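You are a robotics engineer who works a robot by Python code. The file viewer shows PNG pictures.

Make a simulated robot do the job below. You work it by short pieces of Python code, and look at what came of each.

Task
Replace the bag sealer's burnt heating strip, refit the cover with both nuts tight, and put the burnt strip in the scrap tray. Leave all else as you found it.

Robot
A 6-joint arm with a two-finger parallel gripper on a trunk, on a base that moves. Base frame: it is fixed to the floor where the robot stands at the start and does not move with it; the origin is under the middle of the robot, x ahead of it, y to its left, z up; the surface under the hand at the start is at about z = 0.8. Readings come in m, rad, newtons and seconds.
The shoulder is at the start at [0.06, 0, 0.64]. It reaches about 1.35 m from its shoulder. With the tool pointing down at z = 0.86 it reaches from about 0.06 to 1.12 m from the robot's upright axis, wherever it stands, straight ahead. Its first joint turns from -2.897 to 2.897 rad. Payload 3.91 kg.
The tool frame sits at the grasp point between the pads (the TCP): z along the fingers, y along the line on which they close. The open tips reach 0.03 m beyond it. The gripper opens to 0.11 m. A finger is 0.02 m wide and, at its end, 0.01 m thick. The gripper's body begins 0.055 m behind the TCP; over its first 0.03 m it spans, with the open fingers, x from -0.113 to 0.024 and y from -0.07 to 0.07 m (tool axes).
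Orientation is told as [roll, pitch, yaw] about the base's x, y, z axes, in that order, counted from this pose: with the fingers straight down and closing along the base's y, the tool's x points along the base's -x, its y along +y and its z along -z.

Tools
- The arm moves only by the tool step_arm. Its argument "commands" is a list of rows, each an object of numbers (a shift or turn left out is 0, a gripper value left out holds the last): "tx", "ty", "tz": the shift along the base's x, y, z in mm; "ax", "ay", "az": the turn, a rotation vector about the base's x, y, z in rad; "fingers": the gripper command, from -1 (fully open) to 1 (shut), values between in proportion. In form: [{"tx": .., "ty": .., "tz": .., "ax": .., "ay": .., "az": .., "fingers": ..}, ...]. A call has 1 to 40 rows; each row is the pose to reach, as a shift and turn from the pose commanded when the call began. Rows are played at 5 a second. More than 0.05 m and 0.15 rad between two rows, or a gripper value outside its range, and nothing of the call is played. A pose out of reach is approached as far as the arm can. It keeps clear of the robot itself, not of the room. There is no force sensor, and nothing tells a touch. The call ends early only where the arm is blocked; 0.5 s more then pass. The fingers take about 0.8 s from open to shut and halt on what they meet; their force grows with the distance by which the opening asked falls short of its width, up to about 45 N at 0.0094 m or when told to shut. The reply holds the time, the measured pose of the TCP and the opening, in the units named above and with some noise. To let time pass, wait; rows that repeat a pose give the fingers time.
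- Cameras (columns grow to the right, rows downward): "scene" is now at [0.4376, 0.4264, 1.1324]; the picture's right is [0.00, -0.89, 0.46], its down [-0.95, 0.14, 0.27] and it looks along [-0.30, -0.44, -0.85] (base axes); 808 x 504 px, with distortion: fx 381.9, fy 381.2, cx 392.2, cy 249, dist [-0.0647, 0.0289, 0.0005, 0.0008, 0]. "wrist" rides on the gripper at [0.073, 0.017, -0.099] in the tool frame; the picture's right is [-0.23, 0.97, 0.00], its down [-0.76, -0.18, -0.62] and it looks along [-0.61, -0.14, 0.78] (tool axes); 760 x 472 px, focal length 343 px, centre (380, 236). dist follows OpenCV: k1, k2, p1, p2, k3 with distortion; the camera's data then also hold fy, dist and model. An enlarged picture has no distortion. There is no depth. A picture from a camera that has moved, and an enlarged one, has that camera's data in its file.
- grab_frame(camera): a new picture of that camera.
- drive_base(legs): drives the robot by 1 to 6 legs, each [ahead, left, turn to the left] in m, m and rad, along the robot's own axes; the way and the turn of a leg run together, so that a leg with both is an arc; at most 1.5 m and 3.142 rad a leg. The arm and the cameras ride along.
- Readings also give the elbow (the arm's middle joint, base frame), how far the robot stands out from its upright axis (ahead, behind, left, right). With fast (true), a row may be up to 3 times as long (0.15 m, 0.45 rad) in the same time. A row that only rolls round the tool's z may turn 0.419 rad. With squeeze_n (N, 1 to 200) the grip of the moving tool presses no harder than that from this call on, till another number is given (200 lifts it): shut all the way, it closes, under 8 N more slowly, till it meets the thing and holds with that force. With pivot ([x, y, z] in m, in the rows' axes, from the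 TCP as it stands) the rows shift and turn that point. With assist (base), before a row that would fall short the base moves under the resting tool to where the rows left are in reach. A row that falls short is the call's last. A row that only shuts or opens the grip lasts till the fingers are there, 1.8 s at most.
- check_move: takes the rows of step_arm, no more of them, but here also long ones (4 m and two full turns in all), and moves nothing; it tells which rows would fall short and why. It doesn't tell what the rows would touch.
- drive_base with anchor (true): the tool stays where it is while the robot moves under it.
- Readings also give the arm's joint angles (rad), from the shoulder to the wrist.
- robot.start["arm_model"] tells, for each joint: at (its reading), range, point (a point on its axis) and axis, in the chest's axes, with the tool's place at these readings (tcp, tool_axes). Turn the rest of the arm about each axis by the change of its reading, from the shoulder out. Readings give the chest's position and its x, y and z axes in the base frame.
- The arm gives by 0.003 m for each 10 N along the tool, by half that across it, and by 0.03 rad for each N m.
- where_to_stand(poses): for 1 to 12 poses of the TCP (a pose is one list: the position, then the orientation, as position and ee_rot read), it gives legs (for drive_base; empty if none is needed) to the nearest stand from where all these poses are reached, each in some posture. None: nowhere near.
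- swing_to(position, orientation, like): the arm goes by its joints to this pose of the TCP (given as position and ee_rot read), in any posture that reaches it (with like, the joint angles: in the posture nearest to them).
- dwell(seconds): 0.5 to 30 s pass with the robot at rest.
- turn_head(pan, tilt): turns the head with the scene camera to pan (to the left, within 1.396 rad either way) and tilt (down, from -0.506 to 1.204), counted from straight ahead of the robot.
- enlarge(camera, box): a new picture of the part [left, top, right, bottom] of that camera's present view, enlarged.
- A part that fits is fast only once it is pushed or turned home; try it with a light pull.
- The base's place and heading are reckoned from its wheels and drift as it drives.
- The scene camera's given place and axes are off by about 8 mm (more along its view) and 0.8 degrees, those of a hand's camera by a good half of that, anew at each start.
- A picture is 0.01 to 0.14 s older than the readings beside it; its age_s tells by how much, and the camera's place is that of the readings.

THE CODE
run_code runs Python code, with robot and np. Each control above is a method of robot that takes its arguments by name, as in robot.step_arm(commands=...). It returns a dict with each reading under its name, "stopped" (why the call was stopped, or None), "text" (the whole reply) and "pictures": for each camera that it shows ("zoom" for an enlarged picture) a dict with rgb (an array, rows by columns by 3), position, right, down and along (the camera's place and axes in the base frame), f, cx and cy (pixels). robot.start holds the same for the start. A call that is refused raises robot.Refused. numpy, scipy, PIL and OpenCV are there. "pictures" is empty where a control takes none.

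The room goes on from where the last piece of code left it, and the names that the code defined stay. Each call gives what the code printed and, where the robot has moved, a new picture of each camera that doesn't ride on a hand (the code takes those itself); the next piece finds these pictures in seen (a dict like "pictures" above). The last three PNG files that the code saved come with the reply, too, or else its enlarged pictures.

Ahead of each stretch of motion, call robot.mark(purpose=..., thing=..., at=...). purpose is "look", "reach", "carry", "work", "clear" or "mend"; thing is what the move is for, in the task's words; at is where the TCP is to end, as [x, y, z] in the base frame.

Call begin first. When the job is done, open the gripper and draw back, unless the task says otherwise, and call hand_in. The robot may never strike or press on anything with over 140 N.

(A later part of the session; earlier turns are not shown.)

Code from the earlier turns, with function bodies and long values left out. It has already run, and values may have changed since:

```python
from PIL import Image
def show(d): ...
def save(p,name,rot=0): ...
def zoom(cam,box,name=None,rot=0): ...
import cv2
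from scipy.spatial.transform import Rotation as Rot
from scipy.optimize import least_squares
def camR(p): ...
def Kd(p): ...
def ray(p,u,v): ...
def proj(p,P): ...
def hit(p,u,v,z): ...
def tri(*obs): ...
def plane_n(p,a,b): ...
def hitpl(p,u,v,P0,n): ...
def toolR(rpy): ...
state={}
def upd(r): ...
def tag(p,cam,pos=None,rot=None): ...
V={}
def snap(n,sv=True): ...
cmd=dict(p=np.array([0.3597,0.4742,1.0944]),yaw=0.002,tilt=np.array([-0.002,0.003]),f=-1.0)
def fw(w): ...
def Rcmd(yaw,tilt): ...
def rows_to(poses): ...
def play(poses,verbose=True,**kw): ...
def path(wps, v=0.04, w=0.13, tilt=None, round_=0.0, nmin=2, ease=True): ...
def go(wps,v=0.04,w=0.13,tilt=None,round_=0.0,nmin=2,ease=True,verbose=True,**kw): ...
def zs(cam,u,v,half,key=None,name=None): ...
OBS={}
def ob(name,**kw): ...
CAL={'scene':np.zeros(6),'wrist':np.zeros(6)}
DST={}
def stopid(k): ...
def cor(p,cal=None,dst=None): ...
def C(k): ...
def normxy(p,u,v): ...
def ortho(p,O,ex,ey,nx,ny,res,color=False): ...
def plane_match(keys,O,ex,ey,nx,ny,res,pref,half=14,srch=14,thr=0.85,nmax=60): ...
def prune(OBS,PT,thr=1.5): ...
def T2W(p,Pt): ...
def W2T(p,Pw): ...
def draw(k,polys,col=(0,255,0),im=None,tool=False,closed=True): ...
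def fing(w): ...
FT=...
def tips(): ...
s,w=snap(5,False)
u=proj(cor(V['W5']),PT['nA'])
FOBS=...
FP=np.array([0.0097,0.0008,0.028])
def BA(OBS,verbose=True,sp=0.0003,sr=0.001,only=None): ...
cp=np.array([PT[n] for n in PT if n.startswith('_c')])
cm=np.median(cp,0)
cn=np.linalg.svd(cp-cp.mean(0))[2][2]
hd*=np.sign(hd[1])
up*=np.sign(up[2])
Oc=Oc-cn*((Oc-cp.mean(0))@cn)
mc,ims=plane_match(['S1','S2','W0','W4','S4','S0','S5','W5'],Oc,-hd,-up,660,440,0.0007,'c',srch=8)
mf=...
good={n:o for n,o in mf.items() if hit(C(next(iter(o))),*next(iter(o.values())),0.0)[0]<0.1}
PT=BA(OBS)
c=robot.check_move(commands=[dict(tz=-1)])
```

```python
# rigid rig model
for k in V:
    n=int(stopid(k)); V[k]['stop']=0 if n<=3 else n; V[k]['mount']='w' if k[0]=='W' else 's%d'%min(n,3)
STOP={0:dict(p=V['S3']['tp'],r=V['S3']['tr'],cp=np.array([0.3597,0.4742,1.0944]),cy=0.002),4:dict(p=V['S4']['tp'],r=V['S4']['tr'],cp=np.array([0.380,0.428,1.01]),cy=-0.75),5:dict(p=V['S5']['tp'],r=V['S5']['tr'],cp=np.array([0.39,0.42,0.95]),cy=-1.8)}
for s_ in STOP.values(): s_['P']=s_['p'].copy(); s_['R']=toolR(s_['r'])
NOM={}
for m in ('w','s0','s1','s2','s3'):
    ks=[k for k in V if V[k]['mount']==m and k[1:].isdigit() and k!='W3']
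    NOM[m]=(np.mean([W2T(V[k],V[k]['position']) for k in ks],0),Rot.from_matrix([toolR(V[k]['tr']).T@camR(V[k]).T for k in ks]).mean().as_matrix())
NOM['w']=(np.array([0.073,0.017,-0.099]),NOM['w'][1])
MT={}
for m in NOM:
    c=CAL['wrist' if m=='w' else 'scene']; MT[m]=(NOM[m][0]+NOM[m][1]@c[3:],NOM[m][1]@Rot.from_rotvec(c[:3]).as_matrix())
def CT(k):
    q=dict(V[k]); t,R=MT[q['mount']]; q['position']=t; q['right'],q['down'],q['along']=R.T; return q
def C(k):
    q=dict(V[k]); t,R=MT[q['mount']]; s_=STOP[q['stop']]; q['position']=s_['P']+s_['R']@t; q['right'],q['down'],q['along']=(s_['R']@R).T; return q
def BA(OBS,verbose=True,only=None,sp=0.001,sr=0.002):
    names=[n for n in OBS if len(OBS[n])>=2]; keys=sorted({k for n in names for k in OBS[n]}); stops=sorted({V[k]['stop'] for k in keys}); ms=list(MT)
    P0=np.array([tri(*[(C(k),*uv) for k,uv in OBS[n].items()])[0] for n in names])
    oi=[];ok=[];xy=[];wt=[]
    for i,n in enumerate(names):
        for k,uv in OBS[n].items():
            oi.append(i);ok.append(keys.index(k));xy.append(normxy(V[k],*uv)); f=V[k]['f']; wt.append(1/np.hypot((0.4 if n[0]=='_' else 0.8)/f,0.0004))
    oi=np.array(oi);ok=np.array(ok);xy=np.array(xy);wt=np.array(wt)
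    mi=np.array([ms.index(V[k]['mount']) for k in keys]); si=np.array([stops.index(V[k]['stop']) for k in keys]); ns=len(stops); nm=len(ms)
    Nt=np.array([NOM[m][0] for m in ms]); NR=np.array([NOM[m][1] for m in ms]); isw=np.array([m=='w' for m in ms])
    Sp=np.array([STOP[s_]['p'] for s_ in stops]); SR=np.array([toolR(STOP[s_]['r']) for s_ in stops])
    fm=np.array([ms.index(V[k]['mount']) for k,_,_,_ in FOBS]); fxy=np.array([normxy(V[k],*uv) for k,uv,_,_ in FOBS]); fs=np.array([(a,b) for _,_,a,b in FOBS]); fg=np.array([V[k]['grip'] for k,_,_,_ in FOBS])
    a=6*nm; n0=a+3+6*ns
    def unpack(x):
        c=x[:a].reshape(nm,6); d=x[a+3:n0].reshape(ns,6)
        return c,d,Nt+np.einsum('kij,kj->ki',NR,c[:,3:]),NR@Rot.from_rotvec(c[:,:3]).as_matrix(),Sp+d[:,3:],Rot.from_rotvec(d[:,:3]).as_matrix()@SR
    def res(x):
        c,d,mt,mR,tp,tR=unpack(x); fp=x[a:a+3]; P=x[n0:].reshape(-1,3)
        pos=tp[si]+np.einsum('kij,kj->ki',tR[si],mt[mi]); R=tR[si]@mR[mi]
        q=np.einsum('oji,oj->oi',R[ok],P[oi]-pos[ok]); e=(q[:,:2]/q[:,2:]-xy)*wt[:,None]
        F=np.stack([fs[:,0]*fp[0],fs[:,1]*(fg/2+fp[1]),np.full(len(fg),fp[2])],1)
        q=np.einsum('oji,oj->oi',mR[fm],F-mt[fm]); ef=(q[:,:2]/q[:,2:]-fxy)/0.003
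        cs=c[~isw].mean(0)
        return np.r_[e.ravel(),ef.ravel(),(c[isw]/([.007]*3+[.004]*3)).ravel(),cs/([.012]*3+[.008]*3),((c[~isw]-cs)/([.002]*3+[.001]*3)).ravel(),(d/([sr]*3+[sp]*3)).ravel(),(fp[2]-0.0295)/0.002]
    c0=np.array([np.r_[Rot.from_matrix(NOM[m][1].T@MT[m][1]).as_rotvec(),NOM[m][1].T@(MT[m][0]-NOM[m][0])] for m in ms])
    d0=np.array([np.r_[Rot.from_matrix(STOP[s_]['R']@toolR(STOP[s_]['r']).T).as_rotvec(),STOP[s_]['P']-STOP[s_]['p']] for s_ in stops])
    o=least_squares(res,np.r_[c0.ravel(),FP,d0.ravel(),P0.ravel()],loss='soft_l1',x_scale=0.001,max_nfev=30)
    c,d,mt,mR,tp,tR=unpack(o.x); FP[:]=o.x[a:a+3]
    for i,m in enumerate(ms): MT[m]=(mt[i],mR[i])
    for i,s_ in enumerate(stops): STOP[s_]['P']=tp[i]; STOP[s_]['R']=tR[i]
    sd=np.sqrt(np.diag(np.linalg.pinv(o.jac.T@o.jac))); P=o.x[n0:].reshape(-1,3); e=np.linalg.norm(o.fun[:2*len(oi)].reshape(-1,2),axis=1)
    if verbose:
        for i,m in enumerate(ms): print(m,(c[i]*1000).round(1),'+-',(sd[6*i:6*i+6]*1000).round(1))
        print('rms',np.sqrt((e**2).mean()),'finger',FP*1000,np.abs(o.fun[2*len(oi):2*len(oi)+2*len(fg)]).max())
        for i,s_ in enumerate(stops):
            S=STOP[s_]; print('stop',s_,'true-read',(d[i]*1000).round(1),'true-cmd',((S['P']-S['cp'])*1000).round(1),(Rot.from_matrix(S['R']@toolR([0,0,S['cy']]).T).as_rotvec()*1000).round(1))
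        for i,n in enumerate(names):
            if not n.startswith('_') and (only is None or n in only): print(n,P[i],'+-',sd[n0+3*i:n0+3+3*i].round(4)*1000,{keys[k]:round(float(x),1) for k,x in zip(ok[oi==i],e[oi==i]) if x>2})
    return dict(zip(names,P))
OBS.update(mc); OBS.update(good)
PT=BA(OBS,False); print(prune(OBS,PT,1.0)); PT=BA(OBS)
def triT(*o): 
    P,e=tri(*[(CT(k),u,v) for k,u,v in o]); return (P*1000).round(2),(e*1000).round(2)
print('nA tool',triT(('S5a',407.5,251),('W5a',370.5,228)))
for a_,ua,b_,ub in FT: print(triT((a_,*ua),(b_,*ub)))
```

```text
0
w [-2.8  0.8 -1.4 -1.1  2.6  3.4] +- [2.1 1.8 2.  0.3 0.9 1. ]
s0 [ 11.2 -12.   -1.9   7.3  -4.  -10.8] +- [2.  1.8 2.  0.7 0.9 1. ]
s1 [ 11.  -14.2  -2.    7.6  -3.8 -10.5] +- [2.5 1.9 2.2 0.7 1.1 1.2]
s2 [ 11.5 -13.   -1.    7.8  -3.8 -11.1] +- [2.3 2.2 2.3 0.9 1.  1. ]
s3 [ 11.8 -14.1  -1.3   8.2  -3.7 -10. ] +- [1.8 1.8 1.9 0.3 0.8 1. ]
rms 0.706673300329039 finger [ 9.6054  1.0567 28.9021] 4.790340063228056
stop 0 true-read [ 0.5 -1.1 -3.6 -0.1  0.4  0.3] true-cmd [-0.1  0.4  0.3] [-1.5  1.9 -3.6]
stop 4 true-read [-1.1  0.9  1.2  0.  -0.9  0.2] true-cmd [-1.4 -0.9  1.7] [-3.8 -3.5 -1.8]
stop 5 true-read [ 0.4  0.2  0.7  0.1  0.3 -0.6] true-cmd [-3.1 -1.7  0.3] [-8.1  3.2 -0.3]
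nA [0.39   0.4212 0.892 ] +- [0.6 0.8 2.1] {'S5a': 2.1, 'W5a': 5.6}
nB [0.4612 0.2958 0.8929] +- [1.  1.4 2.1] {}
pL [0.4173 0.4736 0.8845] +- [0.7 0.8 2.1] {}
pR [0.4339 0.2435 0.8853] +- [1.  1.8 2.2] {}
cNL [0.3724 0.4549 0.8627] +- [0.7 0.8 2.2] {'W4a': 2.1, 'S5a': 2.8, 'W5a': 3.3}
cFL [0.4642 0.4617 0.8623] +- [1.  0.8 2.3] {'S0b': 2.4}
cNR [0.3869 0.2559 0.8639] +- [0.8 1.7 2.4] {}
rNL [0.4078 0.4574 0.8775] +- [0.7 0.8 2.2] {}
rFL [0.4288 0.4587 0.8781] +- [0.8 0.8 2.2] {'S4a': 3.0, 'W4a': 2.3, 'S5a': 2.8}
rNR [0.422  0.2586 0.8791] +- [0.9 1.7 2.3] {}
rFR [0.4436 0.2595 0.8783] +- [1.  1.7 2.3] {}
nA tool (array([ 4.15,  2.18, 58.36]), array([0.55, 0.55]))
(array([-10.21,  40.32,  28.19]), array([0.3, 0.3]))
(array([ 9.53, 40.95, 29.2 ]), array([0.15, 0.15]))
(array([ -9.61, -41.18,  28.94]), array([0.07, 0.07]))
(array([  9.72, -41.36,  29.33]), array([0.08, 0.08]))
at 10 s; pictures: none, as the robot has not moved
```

```python
def miss(a,ua,b,ub):
    o1,w1=ray(CT(a),*ua);o2,w2=ray(CT(b),*ub);n=np.cross(w1,w2);n/=np.linalg.norm(n); return round(float((o2-o1)@n*1000),2)
for n,o in OBS.items():
    for st in (4,5):
        a=[k for k in o if k[0]=='S' and V[k]['stop']==st]; b=[k for k in o if k[0]=='W' and V[k]['stop']==st]
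        if a and b: print(n,st,miss(a[0],o[a[0]],b[0],o[b[0]]),triT((a[0],*o[a[0]]),(b[0],*o[b[0]]))[0])
# zoom vs base consistency
def zcheck(kz,kb):
    z,b=V[kz],V[kb]; H,W=z['rgb'].shape[:2]; gx,gy=np.meshgrid(np.arange(W),np.arange(H))
    d=np.stack([(gx-z['cx'])/z['f'],(gy-z['cy'])/z['f'],np.ones_like(gx,float)],-1).reshape(-1,3)@camR(z)+z['position']
    uv=proj(b,d).reshape(H,W,2).astype(np.float32)
    g=cv2.remap(cv2.cvtColor(b['rgb'],cv2.COLOR_RGB2GRAY),uv[...,0],uv[...,1],cv2.INTER_CUBIC).astype(np.float32)
    zz=cv2.GaussianBlur(cv2.cvtColor(z['rgb'],cv2.COLOR_RGB2GRAY).astype(np.float32),(0,0),z['f']/b['f']*0.5)
    Wm=np.eye(2,3,dtype=np.float32); cc,Wm=cv2.findTransformECC(zz,g,Wm,cv2.MOTION_AFFINE)
    print(kz,z['f']/b['f'],cc,Wm@[W/2,H/2,1]-[W/2,H/2],Wm[:,:2].ravel())
for a,b in (('S5a','S5'),('W5a','W5'),('S4a','S4'),('W4a','W4'),('W4b','W4'),('S0b','S0'),('S0c','S0')): zcheck(a,b)
for k in ('S3','S4','S5','W0','W4','W5'): print(k,Rot.from_matrix(NOM[V[k]['mount']][1].T@toolR(V[k]['tr']).T@camR(V[k]).T).as_rotvec()*1000)
a=V['W4']['rgb'].astype(int); b=V['W5']['rgb'].astype(int)
Image.fromarray(np.vstack([V[k]['rgb'][270:400,60:720] for k in ('W0','W4','W5')])).resize((1320,780)).save('z1.png')
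```

```text
nA 4 -0.3 [-11.69   3.42 119.81]
nA 5 1.1 [ 4.15  2.18 58.36]
pL 4 -0.31 [  4.15  60.49 127.3 ]
cNL 4 -0.57 [ 24.33  16.11 149.39]
cNL 5 0.98 [ 32.98 -22.32  87.14]
cFL 4 -0.49 [-37.99  83.71 149.49]
rNL 4 -0.34 [  0.1   42.16 134.41]
rFL 4 -0.59 [-14.19  57.37 133.16]
_c20 4 0.08 [-43.36 150.76 170.81]
_c41 4 0.2 [-61.75 128.97 177.66]
_c43 4 0.17 [-40.56 135.27 194.49]
_c44 4 0.15 [-50.42 140.69 175.83]
_f1 5 1.59 [ -91.06 -531.23  984.3 ]
_f2 5 1.49 [   2.28 -563.56  979.77]
S5a 1.9664833726106312 0.9975544254522447 [-0.5788 -0.4438] [ 1.0003 -0.      0.0002  0.9985]
W5a 2.913309982486865 0.98964032034737 [-1.0504 -0.5828] [0.9984 0.0021 0.0002 0.996 ]
S4a 2.92458758837392 0.960326196865768 [-0.6442 -1.117 ] [0.9993 0.0011 0.0018 0.9966]
W4a 3.999708114419147 0.9835076611678404 [-1.2674 -1.0115] [0.9991 0.0002 0.0005 0.9972]
W4b 5.428196147110333 0.9828775161827387 [-2.2302 -2.018 ] [ 0.9995 -0.0014 -0.0003  1.0027]
S0b 1.738675045823514 0.8377308305629444 [14.5653 -1.5616] [ 0.9253 -0.0058  0.0097  0.9945]
S0c 2.7213930348258706 0.961316530033186 [ 0.1718 -0.768 ] [ 0.9995 -0.0015 -0.0009  0.9996]
S3 [ 1.4837 -1.682   1.0713]
S4 [-0.9452  1.3867 -1.5537]
S5 [-0.5385  0.2953  0.4823]
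W0 [-0.363   1.0889  3.528 ]
W4 [ 0.1891 -0.058  -2.5286]
W5 [ 0.1739 -1.0309 -0.9994]
at 10 s; pictures: z1.png
```

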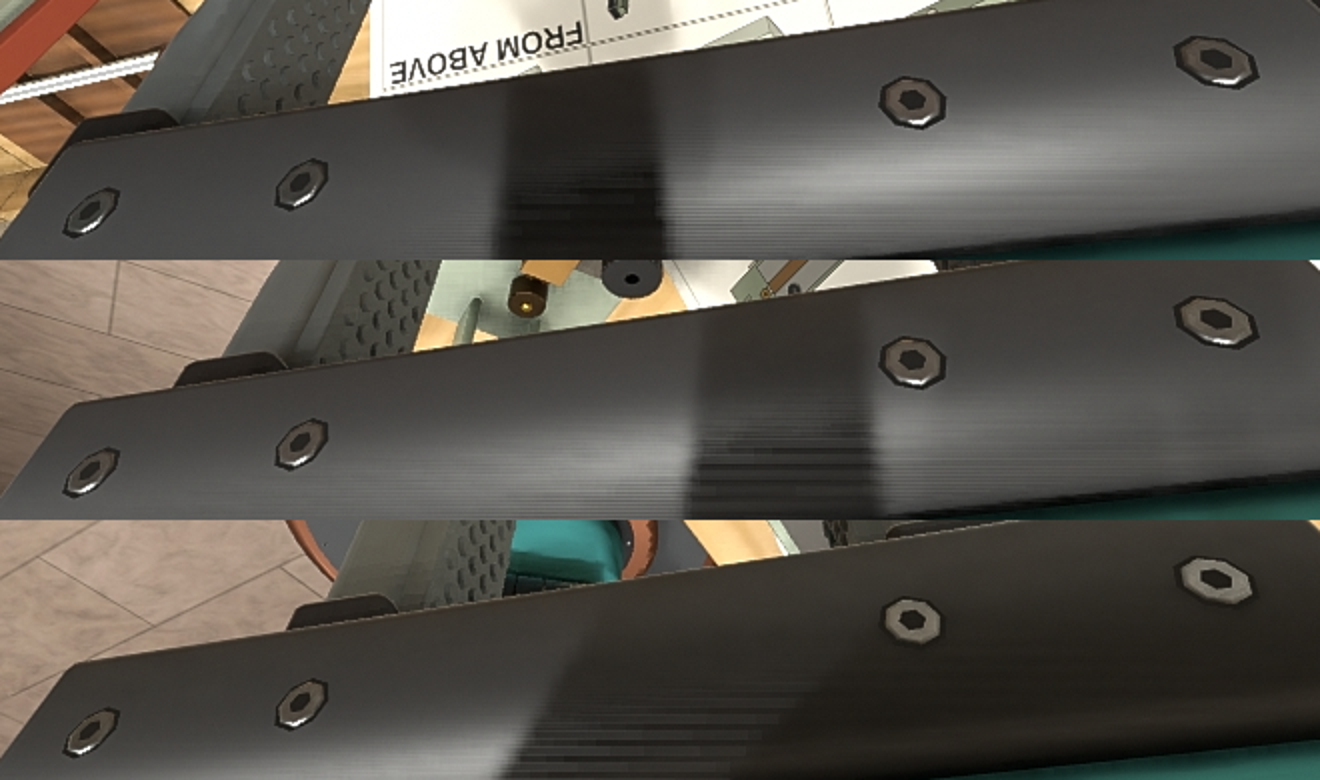

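```python
print(state)
for k,uv,sx,sy in FOBS:
    F=np.array([sx*FP[0],sy*(V[k]['grip']/2+FP[1]),FP[2]]); print(k,sx,sy,((proj(CT(k),F)-uv)/V[k]['f']*np.linalg.norm(F-CT(k)['position'])*1000).round(2))
ims=[]
for k in ('S3','S4','S5'):
    w_=V[k]['grip']/2+FP[1]
    im=CT(k)['rgb'].copy()
    for s_ in (1,-1):
        uv=proj(CT(k),np.array([[-FP[0],s_*w_,0],[-FP[0],s_*w_,FP[2]],[FP[0],s_*w_,FP[2]],[FP[0],s_*w_,0]]))
        cv2.polylines(im,[np.round((uv-.5)*16).astype(np.int32)],False,(0,255,0),1,cv2.LINE_AA,4)
    ims.append(im[320:460,80:680])
Image.fromarray(np.vstack(ims)).resize((1500,1050),Image.BICUBIC).save('z1.png')
```

```text
{'pos': array([0.3868, 0.418 , 0.9509]), 'rot': array([-0.001, -0.009, -1.801]), 'grip': 0.0499, 'q': array([-0.908, -0.099,  0.   ,  1.895, -0.002,  1.353,  2.71 ]), 't': 9.9, 'head': [0.0, 0.497]}
S4fl -1 1 [-0.58 -0.02]
W4fr -1 1 [ 0.22 -1.16]
S4fl 1 1 [-0.41  0.35]
W4fr 1 1 [-0.03  0.  ]
S4fr -1 -1 [-0.26  0.01]
W4fl -1 -1 [0.1  0.02]
S4fr 1 -1 [-0.33  0.27]
W4fl 1 -1 [0.22 0.29]
S5a -1 1 [ 0.98 -0.13]
S5a 1 1 [1.07 0.22]
S5a -1 -1 [ 1.28 -0.16]
S5a 1 -1 [ 1.29 -0.4 ]
W5a 1 1 [-0.01  0.1 ]
W5a 1 -1 [-0.01  0.2 ]
W5a -1 -1 [ 0.25 -1.97]
at 10 s; pictures: z1.png
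```

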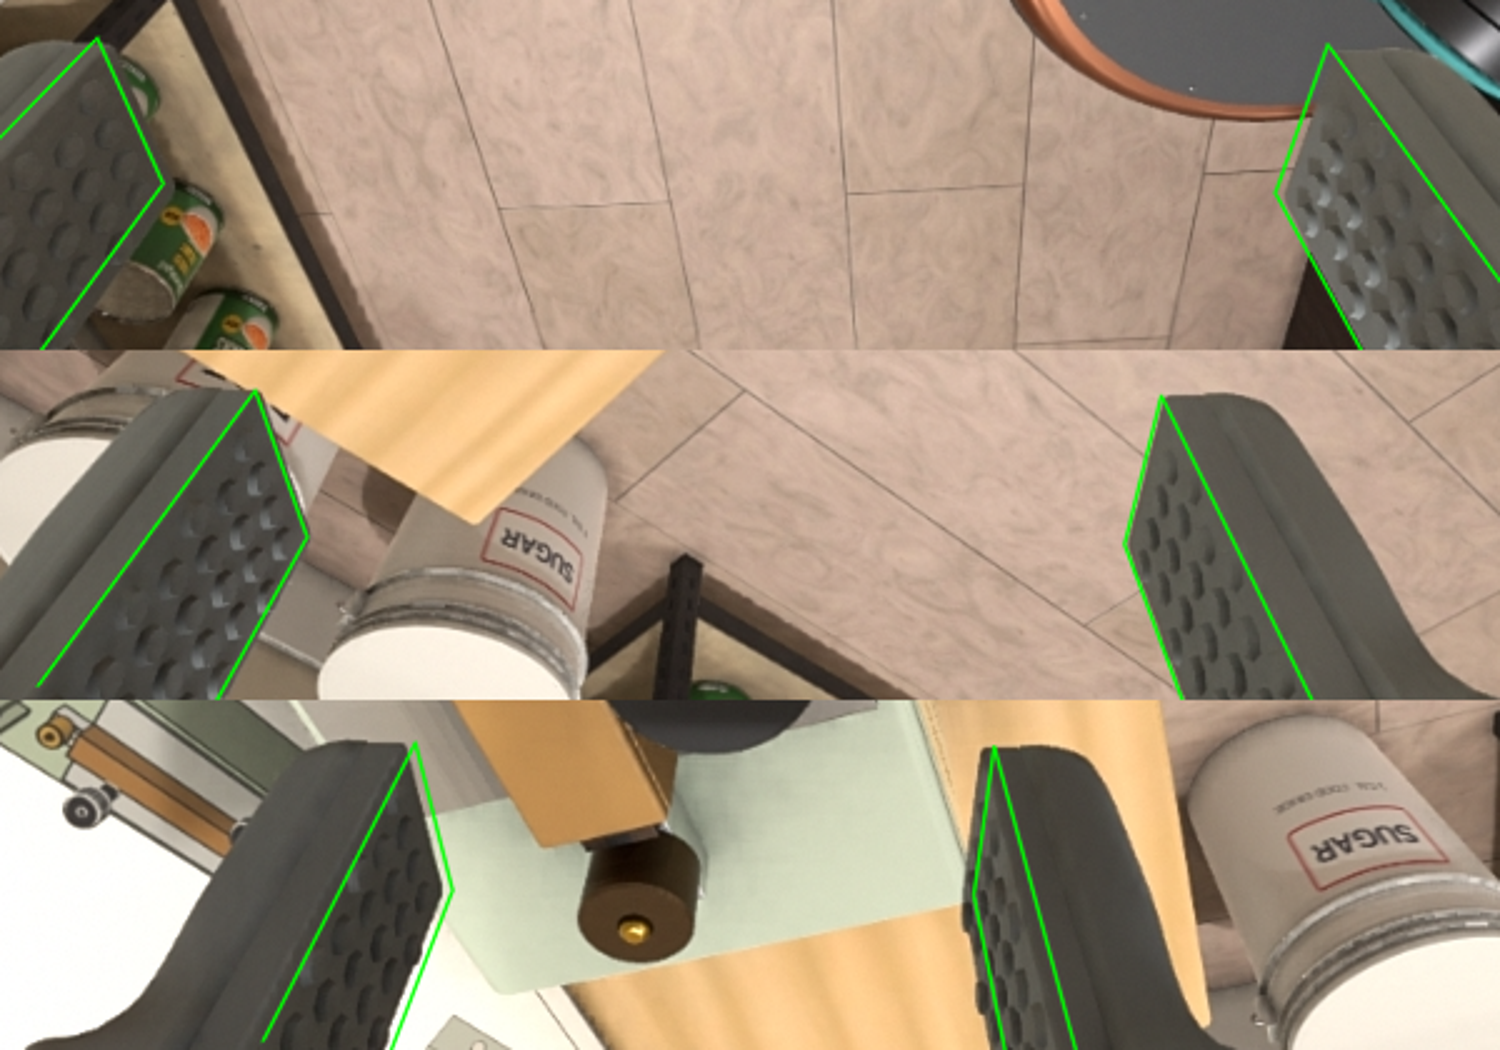

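```python
PIV=np.array([-0.085,0,-0.131]); HP={}
def hid(k): return stopid(k) if k[0]=='S' else None
def CT(k,hp=None):
    q=dict(V[k]); t,R=MT[q['mount']]
    if k[0]=='S':
        h=HP.get(hid(k),np.zeros(2)) if hp is None else hp
        D=Rot.from_rotvec([h[0],h[1],0]).as_matrix(); t=PIV+D@(t-PIV); R=D@R
    q['position']=t; q['right'],q['down'],q['along']=R.T; return q
def C(k):
    q=CT(k); s_=STOP[q['stop']]; R=s_['R']@camR(q).T; q['position']=s_['P']+s_['R']@q['position']; q['right'],q['down'],q['along']=R.T; return q
# pixel centres: index coordinates
for k in V: V[k]['cx']-=0.5; V[k]['cy']-=0.5
FOBS=[f for f in FOBS if not (f[0][0]=='W' and f[2]==-1 and f[0]!='W4fl')]
def BA(OBS,verbose=True,only=None,sp=0.0007,sr=0.002):
    names=[n for n in OBS if len(OBS[n])>=2]; keys=sorted({k for n in names for k in OBS[n]}|{f[0] for f in FOBS}); stops=sorted({V[k]['stop'] for k in keys}); ms=list(MT)
    hs=sorted({hid(k) for k in keys if k[0]=='S'}); nh=len(hs)
    P0=np.array([tri(*[(C(k),*uv) for k,uv in OBS[n].items()])[0] for n in names])
    oi=[];ok=[];xy=[];wt=[]
    for i,n in enumerate(names):
        for k,uv in OBS[n].items():
            oi.append(i);ok.append(keys.index(k));xy.append(normxy(V[k],*uv)); f=V[k]['f']; wt.append(1/np.hypot((0.4 if n[0]=='_' else 0.8)/f,0.0004))
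    oi=np.array(oi);ok=np.array(ok);xy=np.array(xy);wt=np.array(wt)
    mi=np.array([ms.index(V[k]['mount']) for k in keys]); si=np.array([stops.index(V[k]['stop']) for k in keys]); hi=np.array([hs.index(hid(k)) if k[0]=='S' else nh for k in keys]); ns=len(stops); nm=len(ms)
    Nt=np.array([NOM[m][0] for m in ms]); NR=np.array([NOM[m][1] for m in ms]); isw=np.array([m=='w' for m in ms])
    Sp=np.array([STOP[s_]['p'] for s_ in stops]); SR=np.array([toolR(STOP[s_]['r']) for s_ in stops])
    fk=np.array([keys.index(f[0]) for f in FOBS]); fxy=np.array([normxy(V[k],*uv) for k,uv,_,_ in FOBS]); fs=np.array([(a,b) for _,_,a,b in FOBS]); fg=np.array([V[k]['grip'] for k,_,_,_ in FOBS])
    a=6*nm; b=a+3+6*ns; n0=b+2*nh
    def unpack(x):
        c=x[:a].reshape(nm,6); d=x[a+3:b].reshape(ns,6)
        return c,d,Nt+np.einsum('kij,kj->ki',NR,c[:,3:]),NR@Rot.from_rotvec(c[:,:3]).as_matrix(),Sp+d[:,3:],Rot.from_rotvec(d[:,:3]).as_matrix()@SR
    def res(x):
        c,d,mt,mR,tp,tR=unpack(x); fp=x[a:a+3]; P=x[n0:].reshape(-1,3); h=x[b:n0].reshape(nh,2)
        D=Rot.from_rotvec(np.c_[np.r_[h,[[0,0]]],np.zeros(nh+1)]).as_matrix()[hi]
        kt=PIV+np.einsum('kij,kj->ki',D,mt[mi]-PIV); kR=D@mR[mi]
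        pos=tp[si]+np.einsum('kij,kj->ki',tR[si],kt); R=tR[si]@kR
        q=np.einsum('oji,oj->oi',R[ok],P[oi]-pos[ok]); e=(q[:,:2]/q[:,2:]-xy)*wt[:,None]
        F=np.stack([fs[:,0]*fp[0],fs[:,1]*(fg/2+fp[1]),np.full(len(fg),fp[2])],1)
        q=np.einsum('oji,oj->oi',kR[fk],F-kt[fk]); ef=(q[:,:2]/q[:,2:]-fxy)/0.002
        cs=c[~isw].mean(0)
        return np.r_[e.ravel(),ef.ravel(),(c[isw]/([.007]*3+[.004]*3)).ravel(),cs/([.012]*3+[.008]*3),((c[~isw]-cs)/([.002]*3+[.001]*3)).ravel(),(d/([sr]*3+[sp]*3)).ravel(),(fp[2]-0.0295)/0.001,(h/[0.005,0.0007]).ravel()]
    c0=np.array([np.r_[Rot.from_matrix(NOM[m][1].T@MT[m][1]).as_rotvec(),NOM[m][1].T@(MT[m][0]-NOM[m][0])] for m in ms])
    d0=np.array([np.r_[Rot.from_matrix(STOP[s_]['R']@toolR(STOP[s_]['r']).T).as_rotvec(),STOP[s_]['P']-STOP[s_]['p']] for s_ in stops])
    o=least_squares(res,np.r_[c0.ravel(),FP,d0.ravel(),np.concatenate([HP.get(h,np.zeros(2)) for h in hs]),P0.ravel()],loss='soft_l1',x_scale=0.001,max_nfev=30)
    c,d,mt,mR,tp,tR=unpack(o.x); FP[:]=o.x[a:a+3]
    for i,m in enumerate(ms): MT[m]=(mt[i],mR[i])
    for i,h in enumerate(hs): HP[h]=o.x[b+2*i:b+2*i+2]
    for i,s_ in enumerate(stops): STOP[s_]['P']=tp[i]; STOP[s_]['R']=tR[i]
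    sd=np.sqrt(np.diag(np.linalg.pinv(o.jac.T@o.jac))); P=o.x[n0:].reshape(-1,3); e=np.linalg.norm(o.fun[:2*len(oi)].reshape(-1,2),axis=1)
    if verbose:
        for i,m in enumerate(ms):
            if m in ('w','s3'): print(m,(c[i]*1000).round(1),'+-',(sd[6*i:6*i+6]*1000).round(1))
        print('rms',np.sqrt((e**2).mean()),'finger',FP*1000,np.abs(o.fun[2*len(oi):2*len(oi)+2*len(fg)]).max(),{h:(HP[h]*1000).round(1).tolist() for h in hs})
        for i,s_ in enumerate(stops):
            S=STOP[s_]; print('stop',s_,'true-read',(d[i]*1000).round(1),'true-cmd',((S['P']-S['cp'])*1000).round(1),(Rot.from_matrix(S['R']@toolR([0,0,S['cy']]).T).as_rotvec()*1000).round(1))
        for i,n in enumerate(names):
            if not n.startswith('_') and (only is None or n in only): print(n,P[i],'+-',sd[n0+3*i:n0+3+3*i].round(4)*1000,{keys[k]:round(float(x),1) for k,x in zip(ok[oi==i],e[oi==i]) if x>2})
    return dict(zip(names,P))
OBS.update(mc); OBS.update(good)
PT=BA(OBS,False); print(prune(OBS,PT,1.0)); PT=BA(OBS)
print('nA tool',triT(('S5a',407.5,251),('W5a',370.5,228)))
def circ(c,r,n=48,R=np.eye(3)):
    a=np.linspace(0,2*np.pi,n,endpoint=False); return np.array(c)+np.c_[r*np.cos(a),r*np.sin(a),0*a]@R.T
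def draw(k,polys,col=(0,255,0),im=None,tool=False,closed=True):
    p=CT(k) if tool else C(k)
    im=p['rgb'].copy() if im is None else im
    for P in polys:
        uv=np.atleast_2d(proj(p,P))
        if len(uv)==1: cv2.drawMarker(im,tuple(int(round(a)) for a in uv[0]),col,cv2.MARKER_CROSS,9,1)
        else: cv2.polylines(im,[np.round(uv*16).astype(np.int32)],closed,col,1,cv2.LINE_AA,4)
    return im
def sheet(ims,name='z1.png',cols=2):
    H=max(i.shape[0] for i in ims); W=max(i.shape[1] for i in ims); n=len(ims); rows=-(-n//cols)
    o=np.zeros((rows*H,min(cols,n)*W,3),np.uint8)
    for j,i in enumerate(ims): o[(j//cols)*H:(j//cols)*H+i.shape[0],(j%cols)*W:(j%cols)*W+i.shape[1]]=i
    Image.fromarray(o).save(name)
def nutpoly(c): return [circ(c,0.015),circ(c,0.00375),circ(c-[0,0,0.012],0.015),circ(c-[0,0,0.029],0.0075)]
sheet([draw(k,nutpoly(PT['nA'])+nutpoly(PT['nB'])) for k in ('S5a','W5a','W4b','W4a')])
```

```text
0
w [-2.5 -0.7 -2.6 -0.8  2.5  3.8] +- [2.  1.6 2.  0.3 0.6 0.8]
s3 [ 11.  -16.2  -0.3   8.6  -4.1  -9.6] +- [1.9 2.4 2.2 0.4 0.5 0.8]
rms 0.44702427514694043 finger [ 9.5006  1.0256 29.2821] 2.67366326317367 {'0': [-0.0, 0.0], '1': [0.1, 0.0], '2': [0.8, -0.0], '3': [-1.1, -0.9], '4': [-2.0, 1.0], '5': [3.5, -0.0]}
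stop 0 true-read [ 0.3 -1.  -2.3 -0.5  0.2 -0.1] true-cmd [-0.5  0.2 -0.1] [-1.7  2.  -2.3]
stop 4 true-read [-1.6  2.2  2.4  0.  -0.8  0.1] true-cmd [-1.4 -0.8  1.6] [-4.3 -2.2 -0.6]
stop 5 true-read [ 1.1 -0.1 -0.2  0.5  0.4 -0. ] true-cmd [-2.7 -1.6  0.9] [-7.5  3.  -1.2]
nA [0.3897 0.4214 0.8922] +- [0.5 0.6 1.2] {}
nB [0.4609 0.2964 0.8932] +- [0.8 1.  1.3] {}
pL [0.417  0.4737 0.8848] +- [0.6 0.6 1.3] {}
pR [0.4336 0.2447 0.8859] +- [0.8 1.3 1.5] {}
cNL [0.3723 0.455  0.8631] +- [0.6 0.6 1.3] {}
cFL [0.4637 0.4618 0.8623] +- [0.8 0.7 1.5] {}
cNR [0.3868 0.2567 0.8646] +- [0.7 1.3 1.6] {}
rNL [0.4075 0.4576 0.8778] +- [0.6 0.6 1.3] {}
rFL [0.4285 0.4589 0.8783] +- [0.6 0.6 1.3] {'S4a': 2.5, 'S5a': 2.0}
rNR [0.4218 0.2594 0.8796] +- [0.8 1.3 1.5] {}
rFR [0.4433 0.2603 0.8787] +- [0.8 1.3 1.5] {}
nA tool (array([ 4.02,  1.72, 58.69]), array([0.06, 0.06]))
at 10 s; pictures: z1.png
```

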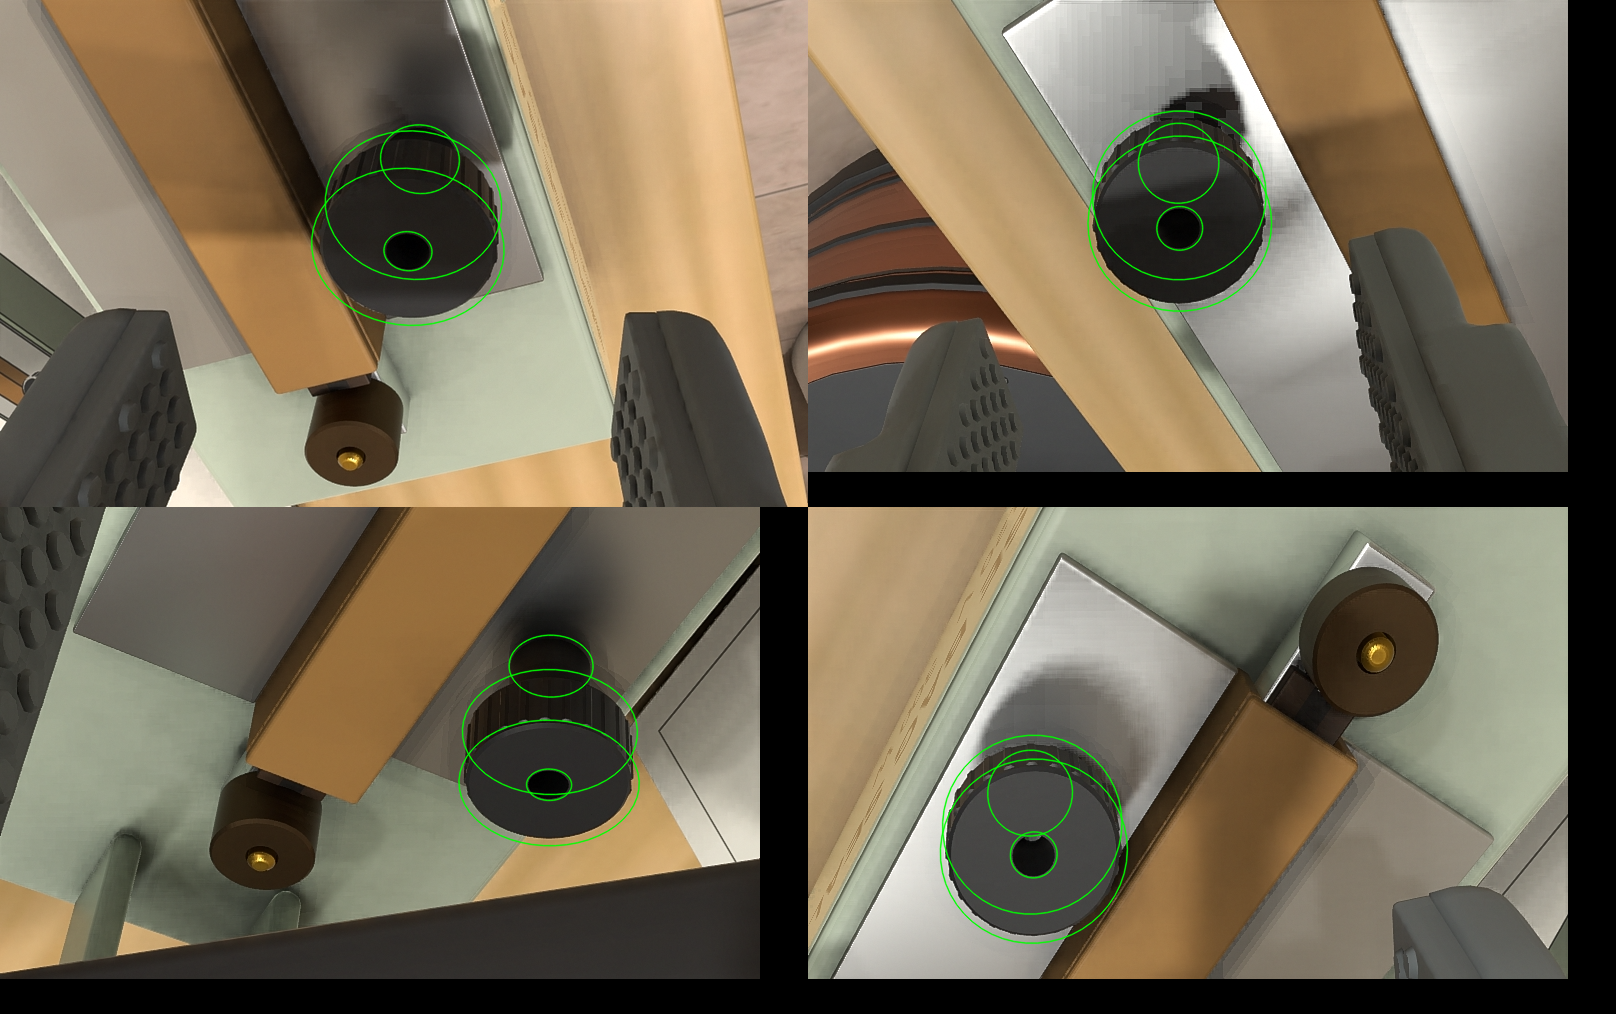

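```python
NS=[5]
def newstop():
    NS[0]+=1; n=NS[0]
    STOP[n]=dict(p=state['pos'].copy(),r=state['rot'].copy(),cp=cmd['p'].copy(),cy=cmd['yaw'],ct=cmd['tilt'].copy(),P=state['pos'].copy(),R=toolR(state['rot']),q=state['q'].copy())
    return n
HEAD=['s3']
def reg(p,cam,key):
    p=tag(p,cam); p['cx']-=0.5; p['cy']-=0.5; p['stop']=NS[0]; p['mount']='w' if cam=='wrist' else HEAD[0]; V[key]=p; return p
def snap(sv=False):
    n=newstop()
    reg(robot.grab_frame(camera='scene')['pictures']['scene'],'scene','S%d'%n); w=reg(robot.grab_frame(camera='wrist')['pictures']['wrist'],'wrist','W%d'%n)
    if sv: save(w,'w.png')
    print('stop',n); return n
def zs(cam,u,v,half,suf='a'):
    W,H=(808,504) if cam=='scene' else (760,472)
    hw=half; hh=half*H/W
    u=np.clip(u,hw,W-hw); v=np.clip(v,hh,H-hh)
    p=zoom(cam,[int(round(u-hw)),int(round(v-hh)),int(round(u+hw)),int(round(v+hh))])
    key=('S' if cam=='scene' else 'W')+str(NS[0])+suf; reg(p,cam,key); return key
def zat(P,hs=150,hw=100,suf='a',cams='SW'):
    ks=[]
    for c,cam,h in (('S','scene',hs),('W','wrist',hw)):
        if c in cams:
            u=proj(C(c+str(NS[0])),P); ks.append(zs(cam,u[0],u[1],h,suf))
    return ks
def wtilt(rot=None):
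    R=toolR(state['rot'] if rot is None else rot); z=-R[:,2]; return np.array([-z[1],z[0]])
nA=PT['nA'].copy()
go([(nA[0]+0.0027,nA[1]+0.0016,0.9105-0.0009,-2.0,fw(0.042))],v=0.02,tilt=(0.006,-0.002))
print('tilt',wtilt(),'vs nut',(state['pos']-nA)*1000)
n=snap(); ks=zat(nA,200,110)
sheet([draw(k,[circ(nA,0.014),circ(nA,0.0034)]) for k in ks])
```

```text
t 11.5 pos [0.3907 0.4216 0.9104] err mm [-1.7405 -1.4167  0.8   ] rot [ 0.001  0.002 -1.998] cmdyaw -2.000 grip 0.0417 q [-0.908 -0.084  0.     1.953 -0.002  1.267  2.908]
tilt [ 0.0014 -0.0017] vs nut [ 0.9595  0.1833 18.2091]
stop 6
at 12 s; pictures: scene, z1.png
```

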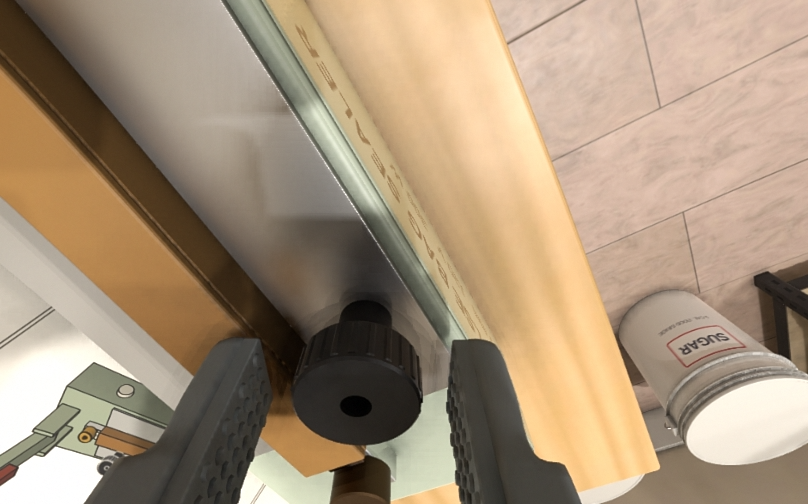

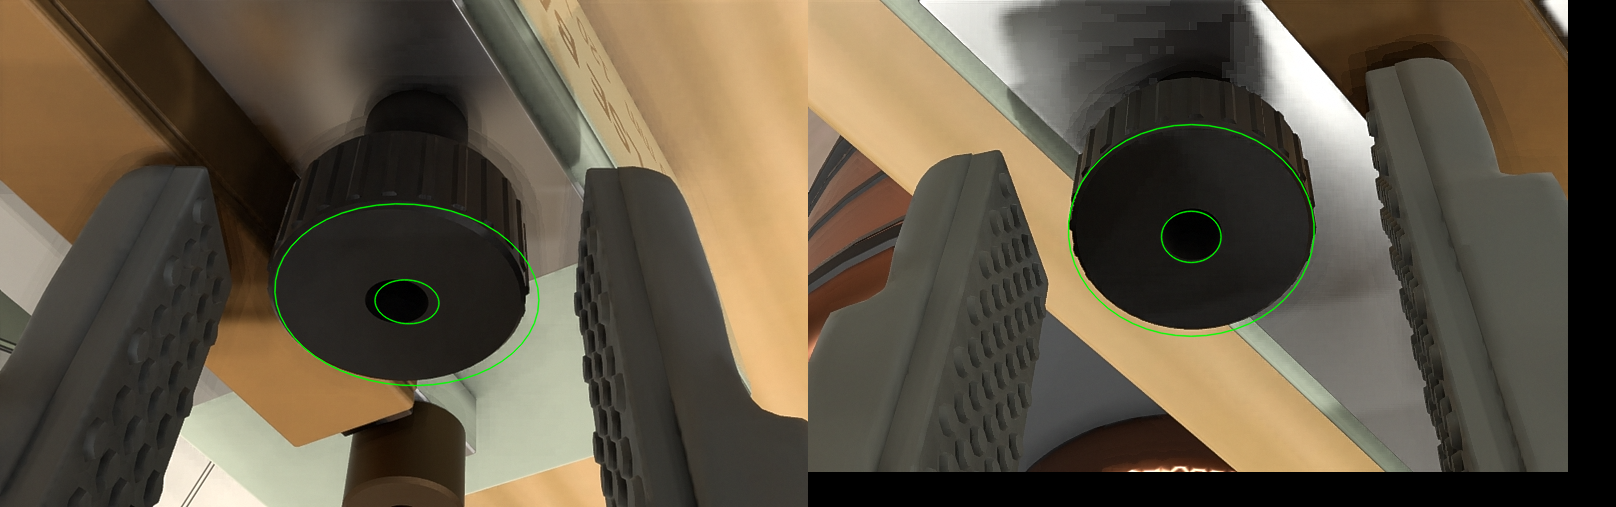

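```python
def stereo(pairs,setp=True,verbose=True):
    # pairs: [(kS,uvS,kW,uvW)], solves head pan; returns tool-frame points
    h=hid(pairs[0][0])
    def f(x):
        r=[]
        for a,ua,b,ub in pairs:
            o1,w1=ray(CT(a,[x[0],0]),*ua);o2,w2=ray(CT(b),*ub);n=np.cross(w1,w2);n/=np.linalg.norm(n); r.append((o2-o1)@n*1000)
        return np.r_[r,x[0]/0.005*0.1]
    o=least_squares(f,[0.],x_scale=0.001)
    HP[h]=np.array([o.x[0],0])
    P=np.array([tri((CT(a),*ua),(CT(b),*ub))[0] for a,ua,b,ub in pairs])
    if verbose: print('pan',round(o.x[0]*1000,1),'miss',o.fun[:-1].round(2),'\n tool mm',(P*1000).round(2).tolist(),'\n world',TW(P,V[pairs[0][0]]['stop']).round(4).tolist())
    return P
def TW(P,n=None):
    S=STOP[NS[0] if n is None else n]; return S['P']+np.array(P)@S['R'].T
def WT(P,n=None):
    S=STOP[NS[0] if n is None else n]; return (np.array(P)-S['P'])@S['R']
def blob(k,u,v,r,dark=True,frac=0.5):
    g=cv2.GaussianBlur(V[k]['rgb'].astype(np.float32).mean(2),(0,0),1.0); H,W=g.shape
    if not dark: g=-g
    for it in range(2):
        yy,xx=np.mgrid[:H,:W]; d=np.hypot(xx-u,yy-v)
        lo=np.percentile(g[d<r*0.5],60); hi=np.percentile(g[(d>1.4*r)&(d<1.8*r)],30)
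        m=((g<lo+(hi-lo)*frac)&(d<1.6*r)).astype(np.uint8)
        cs,_=cv2.findContours(m,cv2.RETR_EXTERNAL,cv2.CHAIN_APPROX_NONE); c=cv2.convexHull(max(cs,key=cv2.contourArea)); M=cv2.moments(c)
        u,v=M['m10']/M['m00'],M['m01']/M['m00']
    return (round(u,1),round(v,1))
a=blob('S6a',396,301,28); b=blob('W6a',383,234,28); print(a,b)
P=stereo([('S6a',a,'W6a',b),('S6a',(207,167),'W6a',(578,290)),('S6a',(586,169),'W6a',(239,280))][:1])
print(stereo([('S6a',a,'W6a',b),('S6a',(232,275),'W6a',(558,71)),('S6a',(586,169),'W6a',(239,280))]))
```

```text
(396.3, 300.7) (384.1, 233.3)
pan 6.0 miss [0.02] 
 tool mm [[-0.37, -0.6, 18.52]] 
 world [[0.39, 0.4215, 0.8919]]
pan 6.2 miss [-0.   -0.07  0.08] 
 tool mm [[-0.37, -0.61, 18.52], [9.21, 21.93, 30.27], [-9.29, -21.7, 29.06]] 
 world [[0.39, 0.4215, 0.8919], [0.4145, 0.4209, 0.8802], [0.3672, 0.4222, 0.8813]]
[[-0.0004 -0.0006  0.0185]
 [ 0.0092  0.0219  0.0303]
 [-0.0093 -0.0217  0.0291]]
at 12 s; pictures: none, as the robot has not moved
```

```python
nA=np.array([0.3900,0.4215,0.892])
robot.mark(purpose='work',thing='unscrew near nut',at=[0.390,0.4215,0.911])
p=cmd['p']+[-0.0007,-0.0001,0]
poses=[(p,cmd['yaw'],cmd['tilt'],f) for f in (0.6,1,1,1)]
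play(poses); print(wtilt())
def roll(dyaw,dz=0,step=0.3,**kw):
    n=int(np.ceil(abs(dyaw)/step))+1; w=np.ones(n)
    if n>2: w[0]=w[-1]=0.5
    s=np.cumsum(w)/w.sum()
    poses=[(cmd['p']+[0,0,dz*t],cmd['yaw']+dyaw*t,cmd['tilt'].copy(),cmd['f']) for t in s]
    R_0=Rcmd(cmd['yaw'],cmd['tilt']); ax=R_0.apply([0,0,1])
    rows=[dict(tz=dz*t*1000,ax=ax[0]*dyaw*t,ay=ax[1]*dyaw*t,az=ax[2]*dyaw*t,fingers=cmd['f']) for t in s]
    r=robot.step_arm(commands=rows,**kw); upd(r)
    cmd.update(p=poses[-1][0],yaw=poses[-1][1])
    if r['stopped']: print('STOPPED',r['stopped'],r['text'])
    print('t',r['t'],'pos',state['pos'],'err',((state['pos']-cmd['p'])*1000).round(1),'yaw %.3f lag %.3f'%(cmd['yaw'],(cmd['yaw']-state['rot'][2]+np.pi)%(2*np.pi)-np.pi),'tilt',wtilt().round(4),'grip',state['grip'],'q7',state['q'][-1])
    return r
n=snap(); k0=zat(nA,150,80)
r=roll(2.0,0.0005,step=0.25)
n=snap(); ks=zat(nA,150,80)
sheet([V[k]['rgb'] for k in k0+ks])
```

```text
t 12.7 pos [0.39   0.4222 0.9111] err mm [-1.7405 -0.7167  1.5   ] rot [ 0.     0.002 -1.998] cmdyaw -2.000 grip 0.0264 q [-0.909 -0.084  0.     1.953 -0.002  1.269  2.909]
[ 0.0018 -0.0008]
stop 7
t 15.0 pos [0.3893 0.4209 0.9104] err [-2.4 -2.   0.3] yaw 0.000 lag 0.001 tilt [ 0.001 -0.003] grip 0.0264 q7 0.911
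stop 8
at 15 s; pictures: scene, z1.png
```

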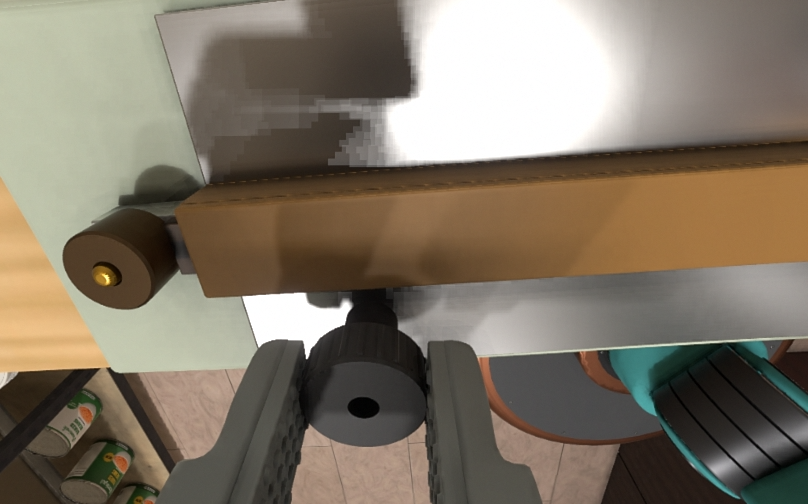

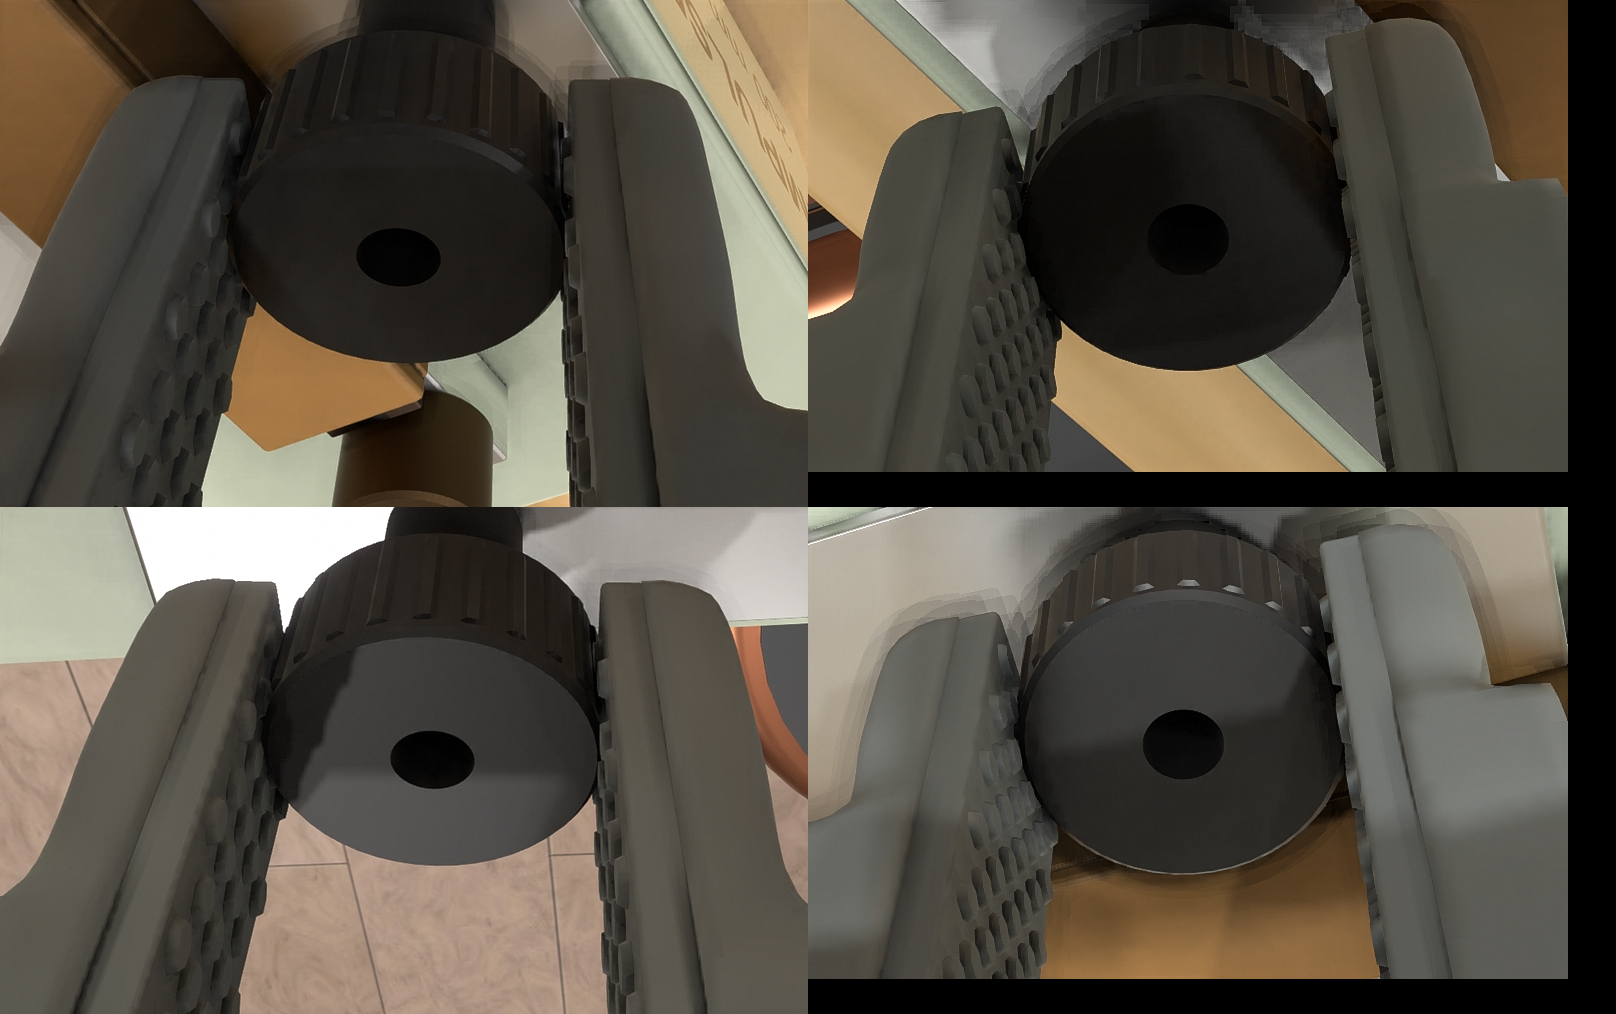

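```python
r=roll(3.85,0.002,step=0.33)
n=snap(); ks=zat(nA,200,110)
sheet([V[k]['rgb'] for k in ks])
```

```text
t 18.1 pos [0.3912 0.4213 0.9117] err [-0.5 -1.6 -0.4] yaw 3.850 lag -0.001 tilt [0.0022 0.0005] grip 0.0264 q7 -2.944
stop 9
at 18 s; pictures: scene, z1.png
```

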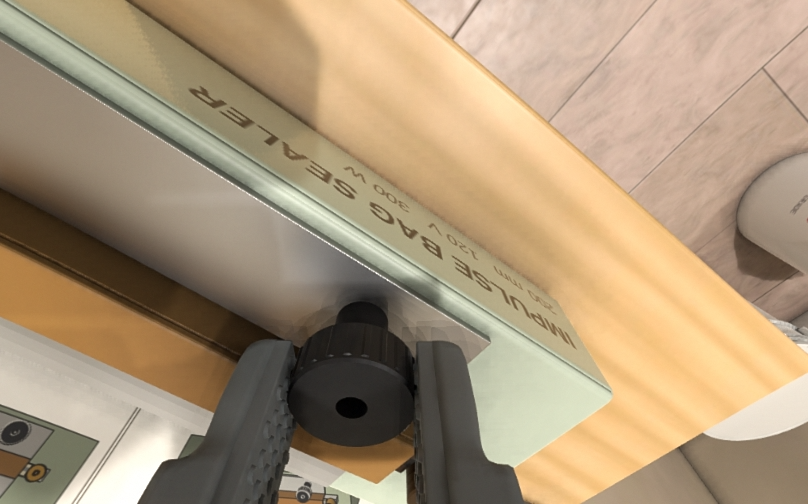

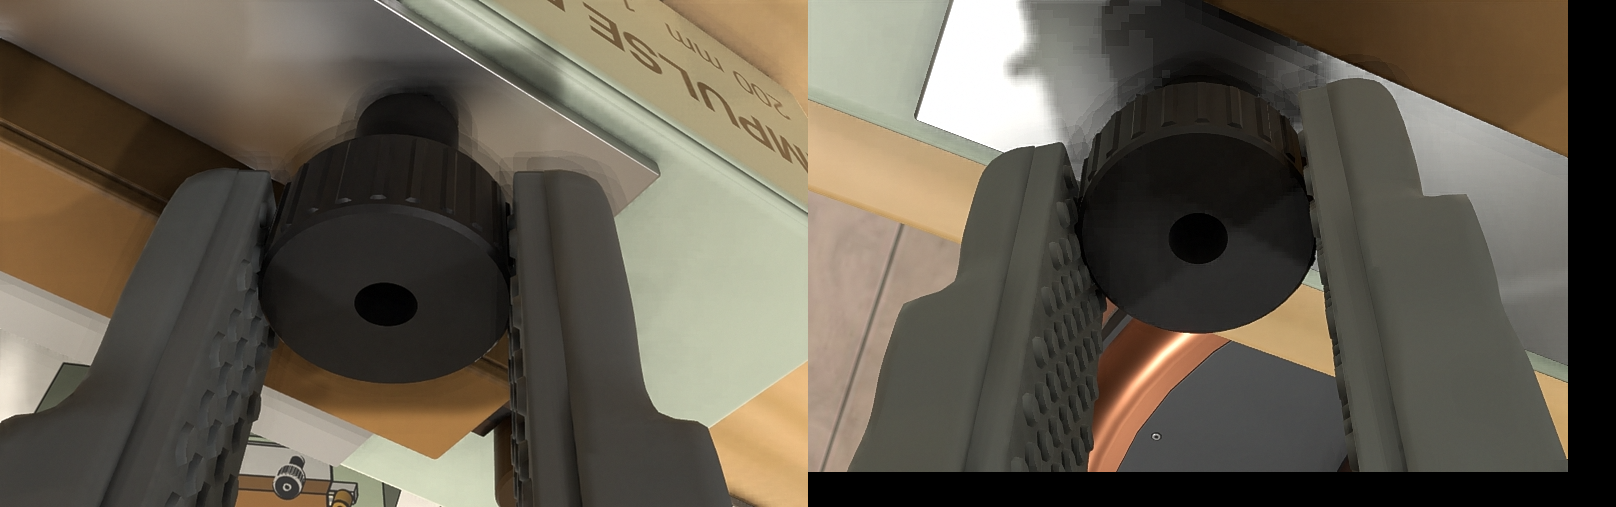

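```python
a=blob('S9a',385,304,28); b=blob('W9a',390,238,28)
P=stereo([('S9a',a,'W9a',b),('S9a',(659,170),'W9a',(108,118))]); Wd=TW(P); print('nut above cover',(Wd[0]-Wd[1])*1000,'before',(PT['nA']-PT['cNL'])*1000)
a7=blob('S7a',398,257,38); b7=blob('W7a',380,240,38); P7=stereo([('S7a',a7,'W7a',b7)])
a8=blob('S8a',432,252,38); b8=blob('W8a',375,238,38); P8=stereo([('S8a',a8,'W8a',b8)])
```

```text
pan 7.3 miss [ 0.03 -0.01] 
 tool mm [[-0.21, 0.12, 18.22], [8.28, -36.67, 48.68]] 
 world [[0.3911, 0.4211, 0.8935], [0.3736, 0.4546, 0.8631]]
nut above cover [ 17.5453 -33.5165  30.3728] before [ 17.4801 -33.5512  29.0481]
pan 6.3 miss [0.02] 
 tool mm [[-0.4, 0.05, 18.5]] 
 world [[0.3899, 0.4218, 0.8926]]
pan -9.2 miss [-0.03] 
 tool mm [[-0.34, 0.07, 18.25]] 
 world [[0.3897, 0.421, 0.8921]]
at 18 s; pictures: none, as the robot has not moved
```

```python
go([(None,None,cmd['p'][2]+0.0025)])
n=snap(); ks=zat(nA,200,110)
sheet([V[k]['rgb'] for k in ks])
```

```text
t 18.7 pos [0.3912 0.4213 0.9117] err mm [-0.5405 -1.6167 -2.9   ] rot [-0.002  0.001 -2.43 ] cmdyaw 3.850 grip 0.0264 q [-0.908 -0.086  0.     1.953  0.002  1.272 -2.944]
stop 10
at 19 s; pictures: scene, z1.png
```

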